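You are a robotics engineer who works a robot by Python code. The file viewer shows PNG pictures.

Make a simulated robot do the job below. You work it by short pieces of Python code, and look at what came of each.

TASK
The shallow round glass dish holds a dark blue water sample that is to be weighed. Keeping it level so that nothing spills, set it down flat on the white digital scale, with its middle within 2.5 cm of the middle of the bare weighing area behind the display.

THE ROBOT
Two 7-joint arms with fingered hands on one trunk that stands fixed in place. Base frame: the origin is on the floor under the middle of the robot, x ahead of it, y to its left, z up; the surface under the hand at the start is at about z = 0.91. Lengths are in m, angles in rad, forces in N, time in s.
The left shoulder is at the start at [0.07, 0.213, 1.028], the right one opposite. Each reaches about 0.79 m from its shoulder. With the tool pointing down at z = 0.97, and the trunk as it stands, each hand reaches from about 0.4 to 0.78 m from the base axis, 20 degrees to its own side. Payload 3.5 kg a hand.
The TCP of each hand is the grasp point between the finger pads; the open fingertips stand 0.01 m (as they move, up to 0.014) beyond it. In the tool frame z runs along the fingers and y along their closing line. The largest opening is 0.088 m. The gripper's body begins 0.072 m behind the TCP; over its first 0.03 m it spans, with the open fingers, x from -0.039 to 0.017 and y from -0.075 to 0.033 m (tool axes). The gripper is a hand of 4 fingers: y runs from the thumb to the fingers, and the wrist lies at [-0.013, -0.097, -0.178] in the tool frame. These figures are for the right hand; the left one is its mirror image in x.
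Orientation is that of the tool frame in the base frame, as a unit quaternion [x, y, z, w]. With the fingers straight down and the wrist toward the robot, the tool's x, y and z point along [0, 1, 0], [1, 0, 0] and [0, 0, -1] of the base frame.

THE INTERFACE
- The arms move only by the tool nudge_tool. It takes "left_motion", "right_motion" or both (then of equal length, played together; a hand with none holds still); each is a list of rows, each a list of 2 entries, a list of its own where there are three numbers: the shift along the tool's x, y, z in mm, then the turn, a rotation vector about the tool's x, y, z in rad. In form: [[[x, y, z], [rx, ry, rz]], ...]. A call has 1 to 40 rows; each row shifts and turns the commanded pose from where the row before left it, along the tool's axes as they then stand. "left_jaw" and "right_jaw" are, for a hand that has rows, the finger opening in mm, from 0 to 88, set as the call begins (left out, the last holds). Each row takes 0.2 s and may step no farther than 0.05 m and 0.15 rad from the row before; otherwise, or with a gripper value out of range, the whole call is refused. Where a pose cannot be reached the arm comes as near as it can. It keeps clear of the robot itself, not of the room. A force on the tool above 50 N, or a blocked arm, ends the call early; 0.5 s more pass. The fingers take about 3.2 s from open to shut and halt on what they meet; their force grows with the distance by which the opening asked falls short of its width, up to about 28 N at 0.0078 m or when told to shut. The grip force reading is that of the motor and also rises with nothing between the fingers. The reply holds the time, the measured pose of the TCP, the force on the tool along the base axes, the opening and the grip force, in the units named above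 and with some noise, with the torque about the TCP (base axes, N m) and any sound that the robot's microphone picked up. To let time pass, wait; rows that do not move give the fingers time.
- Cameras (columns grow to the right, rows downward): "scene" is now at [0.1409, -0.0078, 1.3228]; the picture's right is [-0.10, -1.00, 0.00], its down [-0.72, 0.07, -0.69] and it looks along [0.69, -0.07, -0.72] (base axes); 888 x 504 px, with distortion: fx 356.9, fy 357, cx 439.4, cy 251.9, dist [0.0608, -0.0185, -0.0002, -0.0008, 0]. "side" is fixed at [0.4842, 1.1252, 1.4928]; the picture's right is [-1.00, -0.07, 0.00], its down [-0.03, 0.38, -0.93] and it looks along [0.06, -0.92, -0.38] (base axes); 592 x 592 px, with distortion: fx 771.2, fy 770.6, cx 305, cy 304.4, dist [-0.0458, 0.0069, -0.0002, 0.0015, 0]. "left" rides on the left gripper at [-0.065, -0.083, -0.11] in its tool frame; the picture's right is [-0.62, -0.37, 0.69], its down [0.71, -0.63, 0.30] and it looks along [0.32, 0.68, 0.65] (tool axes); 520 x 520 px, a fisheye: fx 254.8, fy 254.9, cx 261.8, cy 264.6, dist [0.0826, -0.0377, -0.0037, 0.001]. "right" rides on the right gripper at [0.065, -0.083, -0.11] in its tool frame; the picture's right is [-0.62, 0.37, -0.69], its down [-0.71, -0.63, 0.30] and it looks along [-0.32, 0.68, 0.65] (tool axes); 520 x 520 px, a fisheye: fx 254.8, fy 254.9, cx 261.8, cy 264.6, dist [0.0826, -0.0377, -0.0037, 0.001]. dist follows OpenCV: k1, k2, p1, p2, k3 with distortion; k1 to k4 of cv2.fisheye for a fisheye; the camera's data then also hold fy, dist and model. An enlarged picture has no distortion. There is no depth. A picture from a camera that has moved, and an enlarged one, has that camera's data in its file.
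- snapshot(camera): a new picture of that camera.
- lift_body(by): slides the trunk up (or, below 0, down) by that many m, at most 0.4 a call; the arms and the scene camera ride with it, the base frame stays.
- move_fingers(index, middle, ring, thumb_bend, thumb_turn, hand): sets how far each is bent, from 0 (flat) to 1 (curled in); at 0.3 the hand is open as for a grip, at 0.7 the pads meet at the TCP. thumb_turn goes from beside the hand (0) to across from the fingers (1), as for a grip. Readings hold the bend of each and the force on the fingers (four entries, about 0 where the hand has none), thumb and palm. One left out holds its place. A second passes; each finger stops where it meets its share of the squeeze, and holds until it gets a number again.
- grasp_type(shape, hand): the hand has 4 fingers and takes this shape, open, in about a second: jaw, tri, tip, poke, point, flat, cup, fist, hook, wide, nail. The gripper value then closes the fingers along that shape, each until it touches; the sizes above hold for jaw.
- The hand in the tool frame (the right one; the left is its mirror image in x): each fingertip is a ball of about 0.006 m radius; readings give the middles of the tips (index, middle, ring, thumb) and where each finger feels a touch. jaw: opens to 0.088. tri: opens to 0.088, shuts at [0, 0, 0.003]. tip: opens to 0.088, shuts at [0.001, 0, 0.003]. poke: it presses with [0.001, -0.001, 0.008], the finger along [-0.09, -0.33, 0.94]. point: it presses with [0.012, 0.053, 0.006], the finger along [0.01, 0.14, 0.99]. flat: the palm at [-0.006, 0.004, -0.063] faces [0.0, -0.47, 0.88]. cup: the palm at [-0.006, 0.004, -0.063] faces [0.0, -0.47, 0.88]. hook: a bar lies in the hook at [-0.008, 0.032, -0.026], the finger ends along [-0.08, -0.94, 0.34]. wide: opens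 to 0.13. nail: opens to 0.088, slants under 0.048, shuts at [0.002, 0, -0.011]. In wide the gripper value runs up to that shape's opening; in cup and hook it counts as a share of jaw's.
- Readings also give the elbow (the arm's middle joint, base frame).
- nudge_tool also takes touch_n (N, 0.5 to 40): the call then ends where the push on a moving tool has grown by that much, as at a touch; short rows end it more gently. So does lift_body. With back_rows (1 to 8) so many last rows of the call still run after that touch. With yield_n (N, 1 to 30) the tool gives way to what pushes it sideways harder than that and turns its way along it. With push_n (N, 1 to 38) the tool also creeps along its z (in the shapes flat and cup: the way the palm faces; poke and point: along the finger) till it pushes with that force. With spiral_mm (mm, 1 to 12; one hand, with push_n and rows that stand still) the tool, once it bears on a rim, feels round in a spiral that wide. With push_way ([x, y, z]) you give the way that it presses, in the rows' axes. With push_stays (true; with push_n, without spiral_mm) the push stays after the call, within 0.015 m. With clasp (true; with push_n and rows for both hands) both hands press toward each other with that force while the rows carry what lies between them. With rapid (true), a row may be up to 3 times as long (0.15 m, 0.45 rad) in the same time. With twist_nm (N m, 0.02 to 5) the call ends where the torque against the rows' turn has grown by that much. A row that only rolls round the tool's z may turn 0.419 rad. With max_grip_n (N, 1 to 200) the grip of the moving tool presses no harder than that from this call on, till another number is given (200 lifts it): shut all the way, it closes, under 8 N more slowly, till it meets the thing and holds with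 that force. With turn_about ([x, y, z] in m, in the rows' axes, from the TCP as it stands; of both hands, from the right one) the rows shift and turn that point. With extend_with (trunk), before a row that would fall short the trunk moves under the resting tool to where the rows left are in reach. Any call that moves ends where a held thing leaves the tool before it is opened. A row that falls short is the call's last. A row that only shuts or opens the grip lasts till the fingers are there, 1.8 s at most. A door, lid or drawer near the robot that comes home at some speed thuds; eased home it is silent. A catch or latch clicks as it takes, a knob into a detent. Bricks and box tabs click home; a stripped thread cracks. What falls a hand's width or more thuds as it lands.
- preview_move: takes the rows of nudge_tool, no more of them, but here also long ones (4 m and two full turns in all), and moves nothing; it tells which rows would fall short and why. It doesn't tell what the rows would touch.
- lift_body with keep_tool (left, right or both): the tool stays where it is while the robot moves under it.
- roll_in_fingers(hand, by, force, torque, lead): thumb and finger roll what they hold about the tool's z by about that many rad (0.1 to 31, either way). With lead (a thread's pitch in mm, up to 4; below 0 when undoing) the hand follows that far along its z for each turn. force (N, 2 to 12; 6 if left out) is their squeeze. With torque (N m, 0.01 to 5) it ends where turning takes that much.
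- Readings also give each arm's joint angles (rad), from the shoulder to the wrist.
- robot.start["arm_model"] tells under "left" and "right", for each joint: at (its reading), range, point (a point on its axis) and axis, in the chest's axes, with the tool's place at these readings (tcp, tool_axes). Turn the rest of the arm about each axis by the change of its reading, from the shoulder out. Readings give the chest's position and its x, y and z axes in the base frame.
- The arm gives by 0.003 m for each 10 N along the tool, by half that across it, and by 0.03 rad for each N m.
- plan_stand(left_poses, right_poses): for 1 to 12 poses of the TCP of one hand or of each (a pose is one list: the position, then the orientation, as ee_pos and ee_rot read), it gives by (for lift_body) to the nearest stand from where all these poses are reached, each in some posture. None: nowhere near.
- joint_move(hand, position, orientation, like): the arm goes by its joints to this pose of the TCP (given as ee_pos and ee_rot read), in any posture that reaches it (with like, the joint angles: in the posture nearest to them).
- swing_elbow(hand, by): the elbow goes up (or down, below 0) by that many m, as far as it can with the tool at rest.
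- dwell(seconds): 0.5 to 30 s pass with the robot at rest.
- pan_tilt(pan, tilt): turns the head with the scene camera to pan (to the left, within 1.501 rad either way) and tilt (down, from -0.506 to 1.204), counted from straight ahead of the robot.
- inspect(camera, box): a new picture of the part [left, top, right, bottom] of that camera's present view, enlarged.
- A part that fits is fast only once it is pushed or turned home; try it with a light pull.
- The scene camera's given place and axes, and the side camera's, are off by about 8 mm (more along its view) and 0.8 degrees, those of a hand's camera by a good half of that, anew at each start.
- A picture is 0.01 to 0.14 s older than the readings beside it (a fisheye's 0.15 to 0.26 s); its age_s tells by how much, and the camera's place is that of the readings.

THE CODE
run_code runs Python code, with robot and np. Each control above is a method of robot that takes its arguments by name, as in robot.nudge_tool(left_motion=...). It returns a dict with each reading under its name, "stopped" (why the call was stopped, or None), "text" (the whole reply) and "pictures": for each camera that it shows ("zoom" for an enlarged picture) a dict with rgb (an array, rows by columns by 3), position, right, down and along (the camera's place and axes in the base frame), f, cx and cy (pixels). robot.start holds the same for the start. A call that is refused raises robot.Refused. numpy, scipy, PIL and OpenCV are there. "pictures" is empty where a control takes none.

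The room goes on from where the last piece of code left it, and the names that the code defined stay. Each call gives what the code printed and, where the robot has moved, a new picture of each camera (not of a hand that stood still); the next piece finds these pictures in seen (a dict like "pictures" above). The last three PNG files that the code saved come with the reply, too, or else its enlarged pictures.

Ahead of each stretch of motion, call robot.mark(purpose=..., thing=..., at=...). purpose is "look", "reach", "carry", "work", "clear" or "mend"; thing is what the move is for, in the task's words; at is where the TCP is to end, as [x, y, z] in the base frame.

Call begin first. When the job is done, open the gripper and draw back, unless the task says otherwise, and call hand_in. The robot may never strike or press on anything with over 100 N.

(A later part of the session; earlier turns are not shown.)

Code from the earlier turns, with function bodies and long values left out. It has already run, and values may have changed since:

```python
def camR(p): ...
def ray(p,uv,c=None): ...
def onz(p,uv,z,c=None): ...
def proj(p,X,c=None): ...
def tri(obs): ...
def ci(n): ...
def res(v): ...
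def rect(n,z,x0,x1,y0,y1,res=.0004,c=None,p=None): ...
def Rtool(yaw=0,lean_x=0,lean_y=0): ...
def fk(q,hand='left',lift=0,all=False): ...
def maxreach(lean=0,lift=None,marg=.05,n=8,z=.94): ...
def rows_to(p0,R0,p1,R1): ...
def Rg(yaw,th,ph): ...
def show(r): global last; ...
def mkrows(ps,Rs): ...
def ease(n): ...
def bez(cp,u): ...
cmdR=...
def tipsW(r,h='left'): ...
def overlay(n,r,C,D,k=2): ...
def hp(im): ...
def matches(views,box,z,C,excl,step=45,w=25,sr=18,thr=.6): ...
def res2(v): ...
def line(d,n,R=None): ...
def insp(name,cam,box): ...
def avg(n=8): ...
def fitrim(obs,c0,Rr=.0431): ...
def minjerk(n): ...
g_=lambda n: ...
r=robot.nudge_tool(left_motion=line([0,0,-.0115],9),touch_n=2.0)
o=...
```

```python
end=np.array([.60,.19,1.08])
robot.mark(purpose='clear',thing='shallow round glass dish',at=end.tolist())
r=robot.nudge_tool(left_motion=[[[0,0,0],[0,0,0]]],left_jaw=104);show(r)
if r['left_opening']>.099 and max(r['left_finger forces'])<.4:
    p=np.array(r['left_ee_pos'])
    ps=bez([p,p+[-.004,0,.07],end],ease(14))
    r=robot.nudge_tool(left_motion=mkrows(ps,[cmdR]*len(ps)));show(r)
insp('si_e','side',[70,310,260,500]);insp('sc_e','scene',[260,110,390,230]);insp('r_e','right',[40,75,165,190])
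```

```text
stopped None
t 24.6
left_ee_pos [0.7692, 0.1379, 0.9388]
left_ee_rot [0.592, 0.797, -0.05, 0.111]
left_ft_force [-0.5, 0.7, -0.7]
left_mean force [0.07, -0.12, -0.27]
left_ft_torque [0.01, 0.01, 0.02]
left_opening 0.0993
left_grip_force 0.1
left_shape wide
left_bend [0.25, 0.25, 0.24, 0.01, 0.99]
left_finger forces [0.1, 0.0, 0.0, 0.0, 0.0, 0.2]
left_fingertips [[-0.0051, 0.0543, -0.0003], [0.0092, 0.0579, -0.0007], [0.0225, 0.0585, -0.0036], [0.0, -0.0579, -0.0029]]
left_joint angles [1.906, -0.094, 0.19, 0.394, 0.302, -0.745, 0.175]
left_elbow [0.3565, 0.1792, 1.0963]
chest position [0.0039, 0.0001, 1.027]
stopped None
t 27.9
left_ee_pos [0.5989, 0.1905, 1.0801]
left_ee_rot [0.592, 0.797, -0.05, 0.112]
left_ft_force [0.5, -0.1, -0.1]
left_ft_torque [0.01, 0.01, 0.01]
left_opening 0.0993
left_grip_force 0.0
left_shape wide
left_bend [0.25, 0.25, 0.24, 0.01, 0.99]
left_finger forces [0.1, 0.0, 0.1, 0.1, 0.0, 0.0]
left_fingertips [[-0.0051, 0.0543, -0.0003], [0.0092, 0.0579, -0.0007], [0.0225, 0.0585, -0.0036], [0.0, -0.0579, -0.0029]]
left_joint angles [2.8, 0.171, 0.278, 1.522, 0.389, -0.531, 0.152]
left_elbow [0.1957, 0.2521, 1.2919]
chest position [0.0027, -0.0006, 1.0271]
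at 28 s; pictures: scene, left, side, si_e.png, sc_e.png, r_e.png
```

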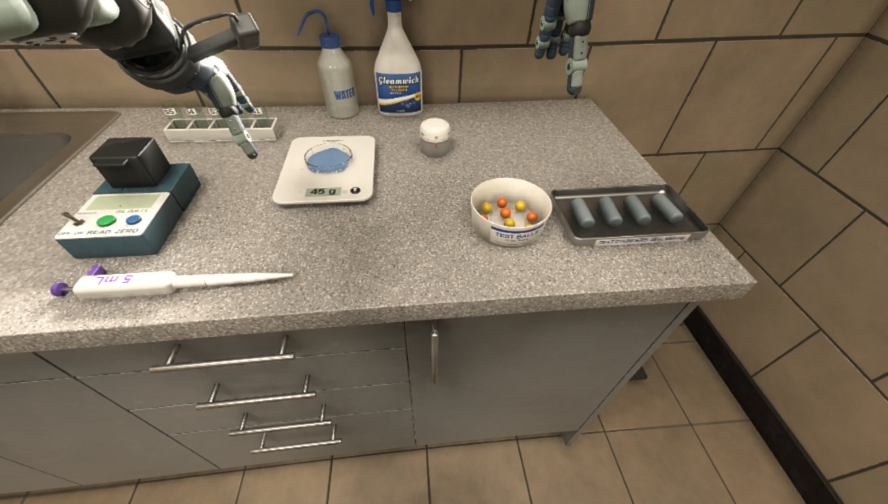

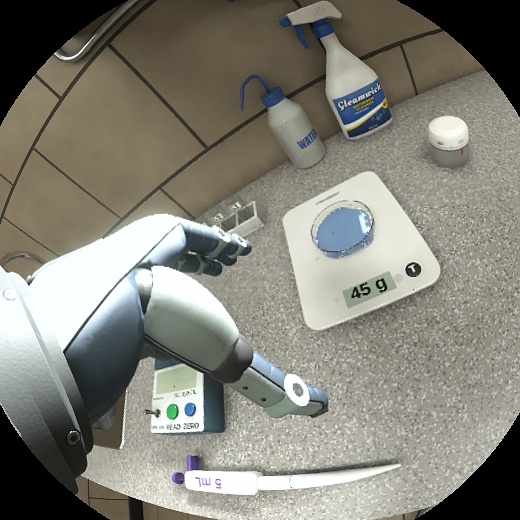

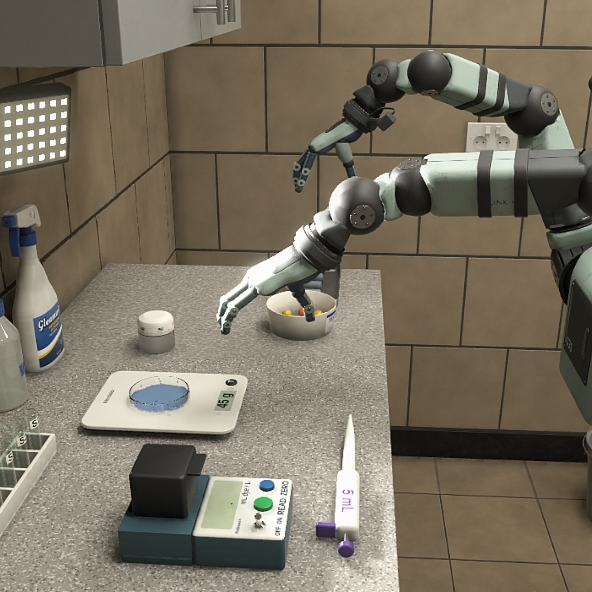

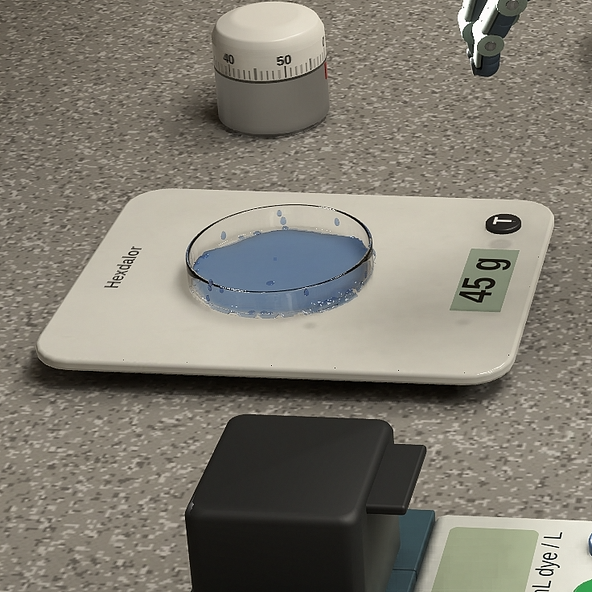

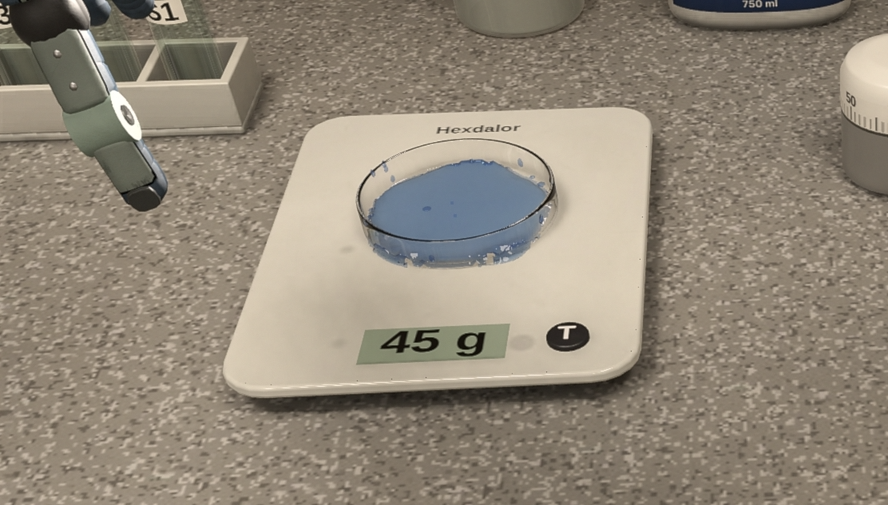

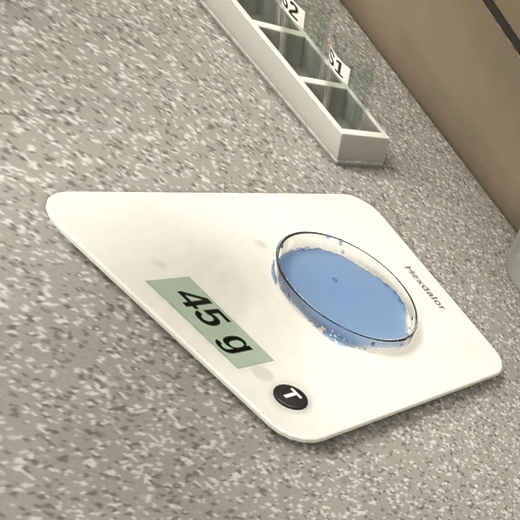

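```python
o={'si_e':[(186,256),(285,204),(375,243),(280,290),(220,217),(345,274),(215,281)],
'sc_e':[(357,197),(465,139),(555,182),(445,240),(520,222),(385,160)],
'r_e':[(277,254),(305,232),(417,318),(385,340),(320,313),(380,266)]}
v,e=fitrim(o,[.769,.14,.943]);print(v,e,'off',np.linalg.norm(v[:2]-[.771,.1398]))
import time; time.sleep(2)
insp('l_f','left',[275,165,445,335]);insp('sc_f','scene',[260,125,460,310]);insp('si_f','side',[105,340,215,440])
```

```text
[ 0.7663  0.1383  0.9422 -0.002   0.0022] 3.95 off 0.00493355855341764
at 28 s; pictures: l_f.png, sc_f.png, si_f.png
```

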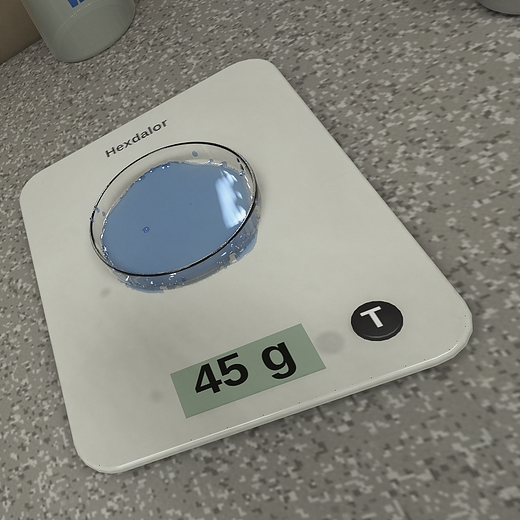

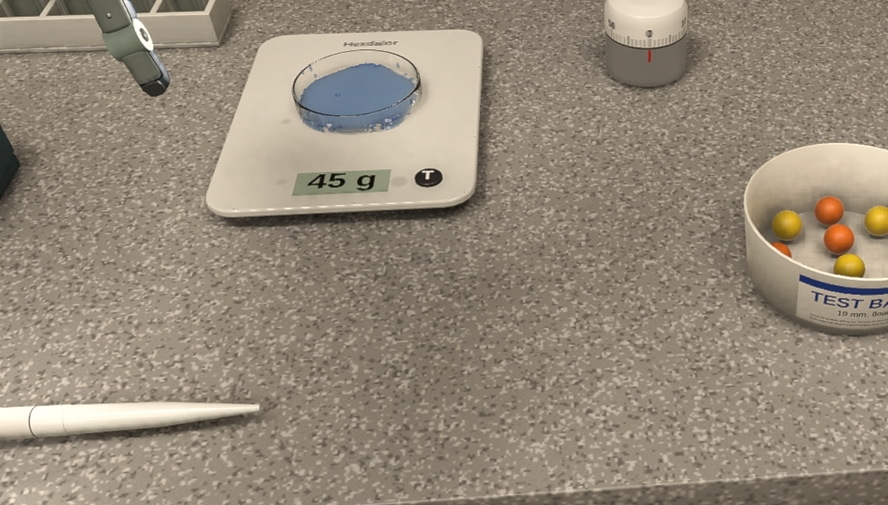

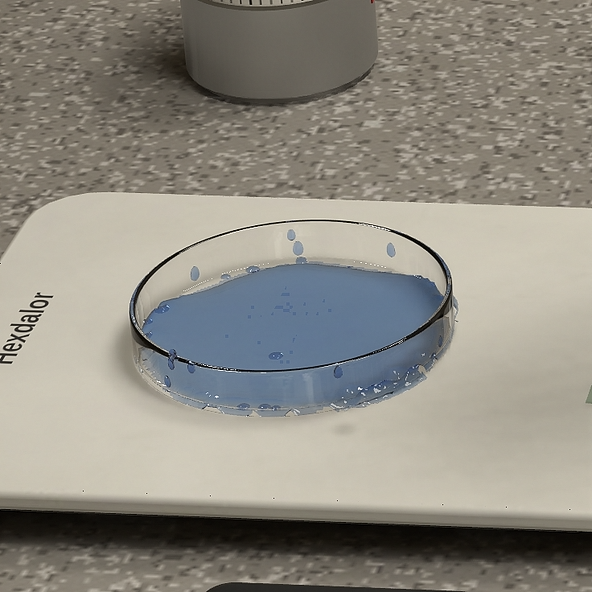

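Request:
hand_in()

```text
Handed in.
```

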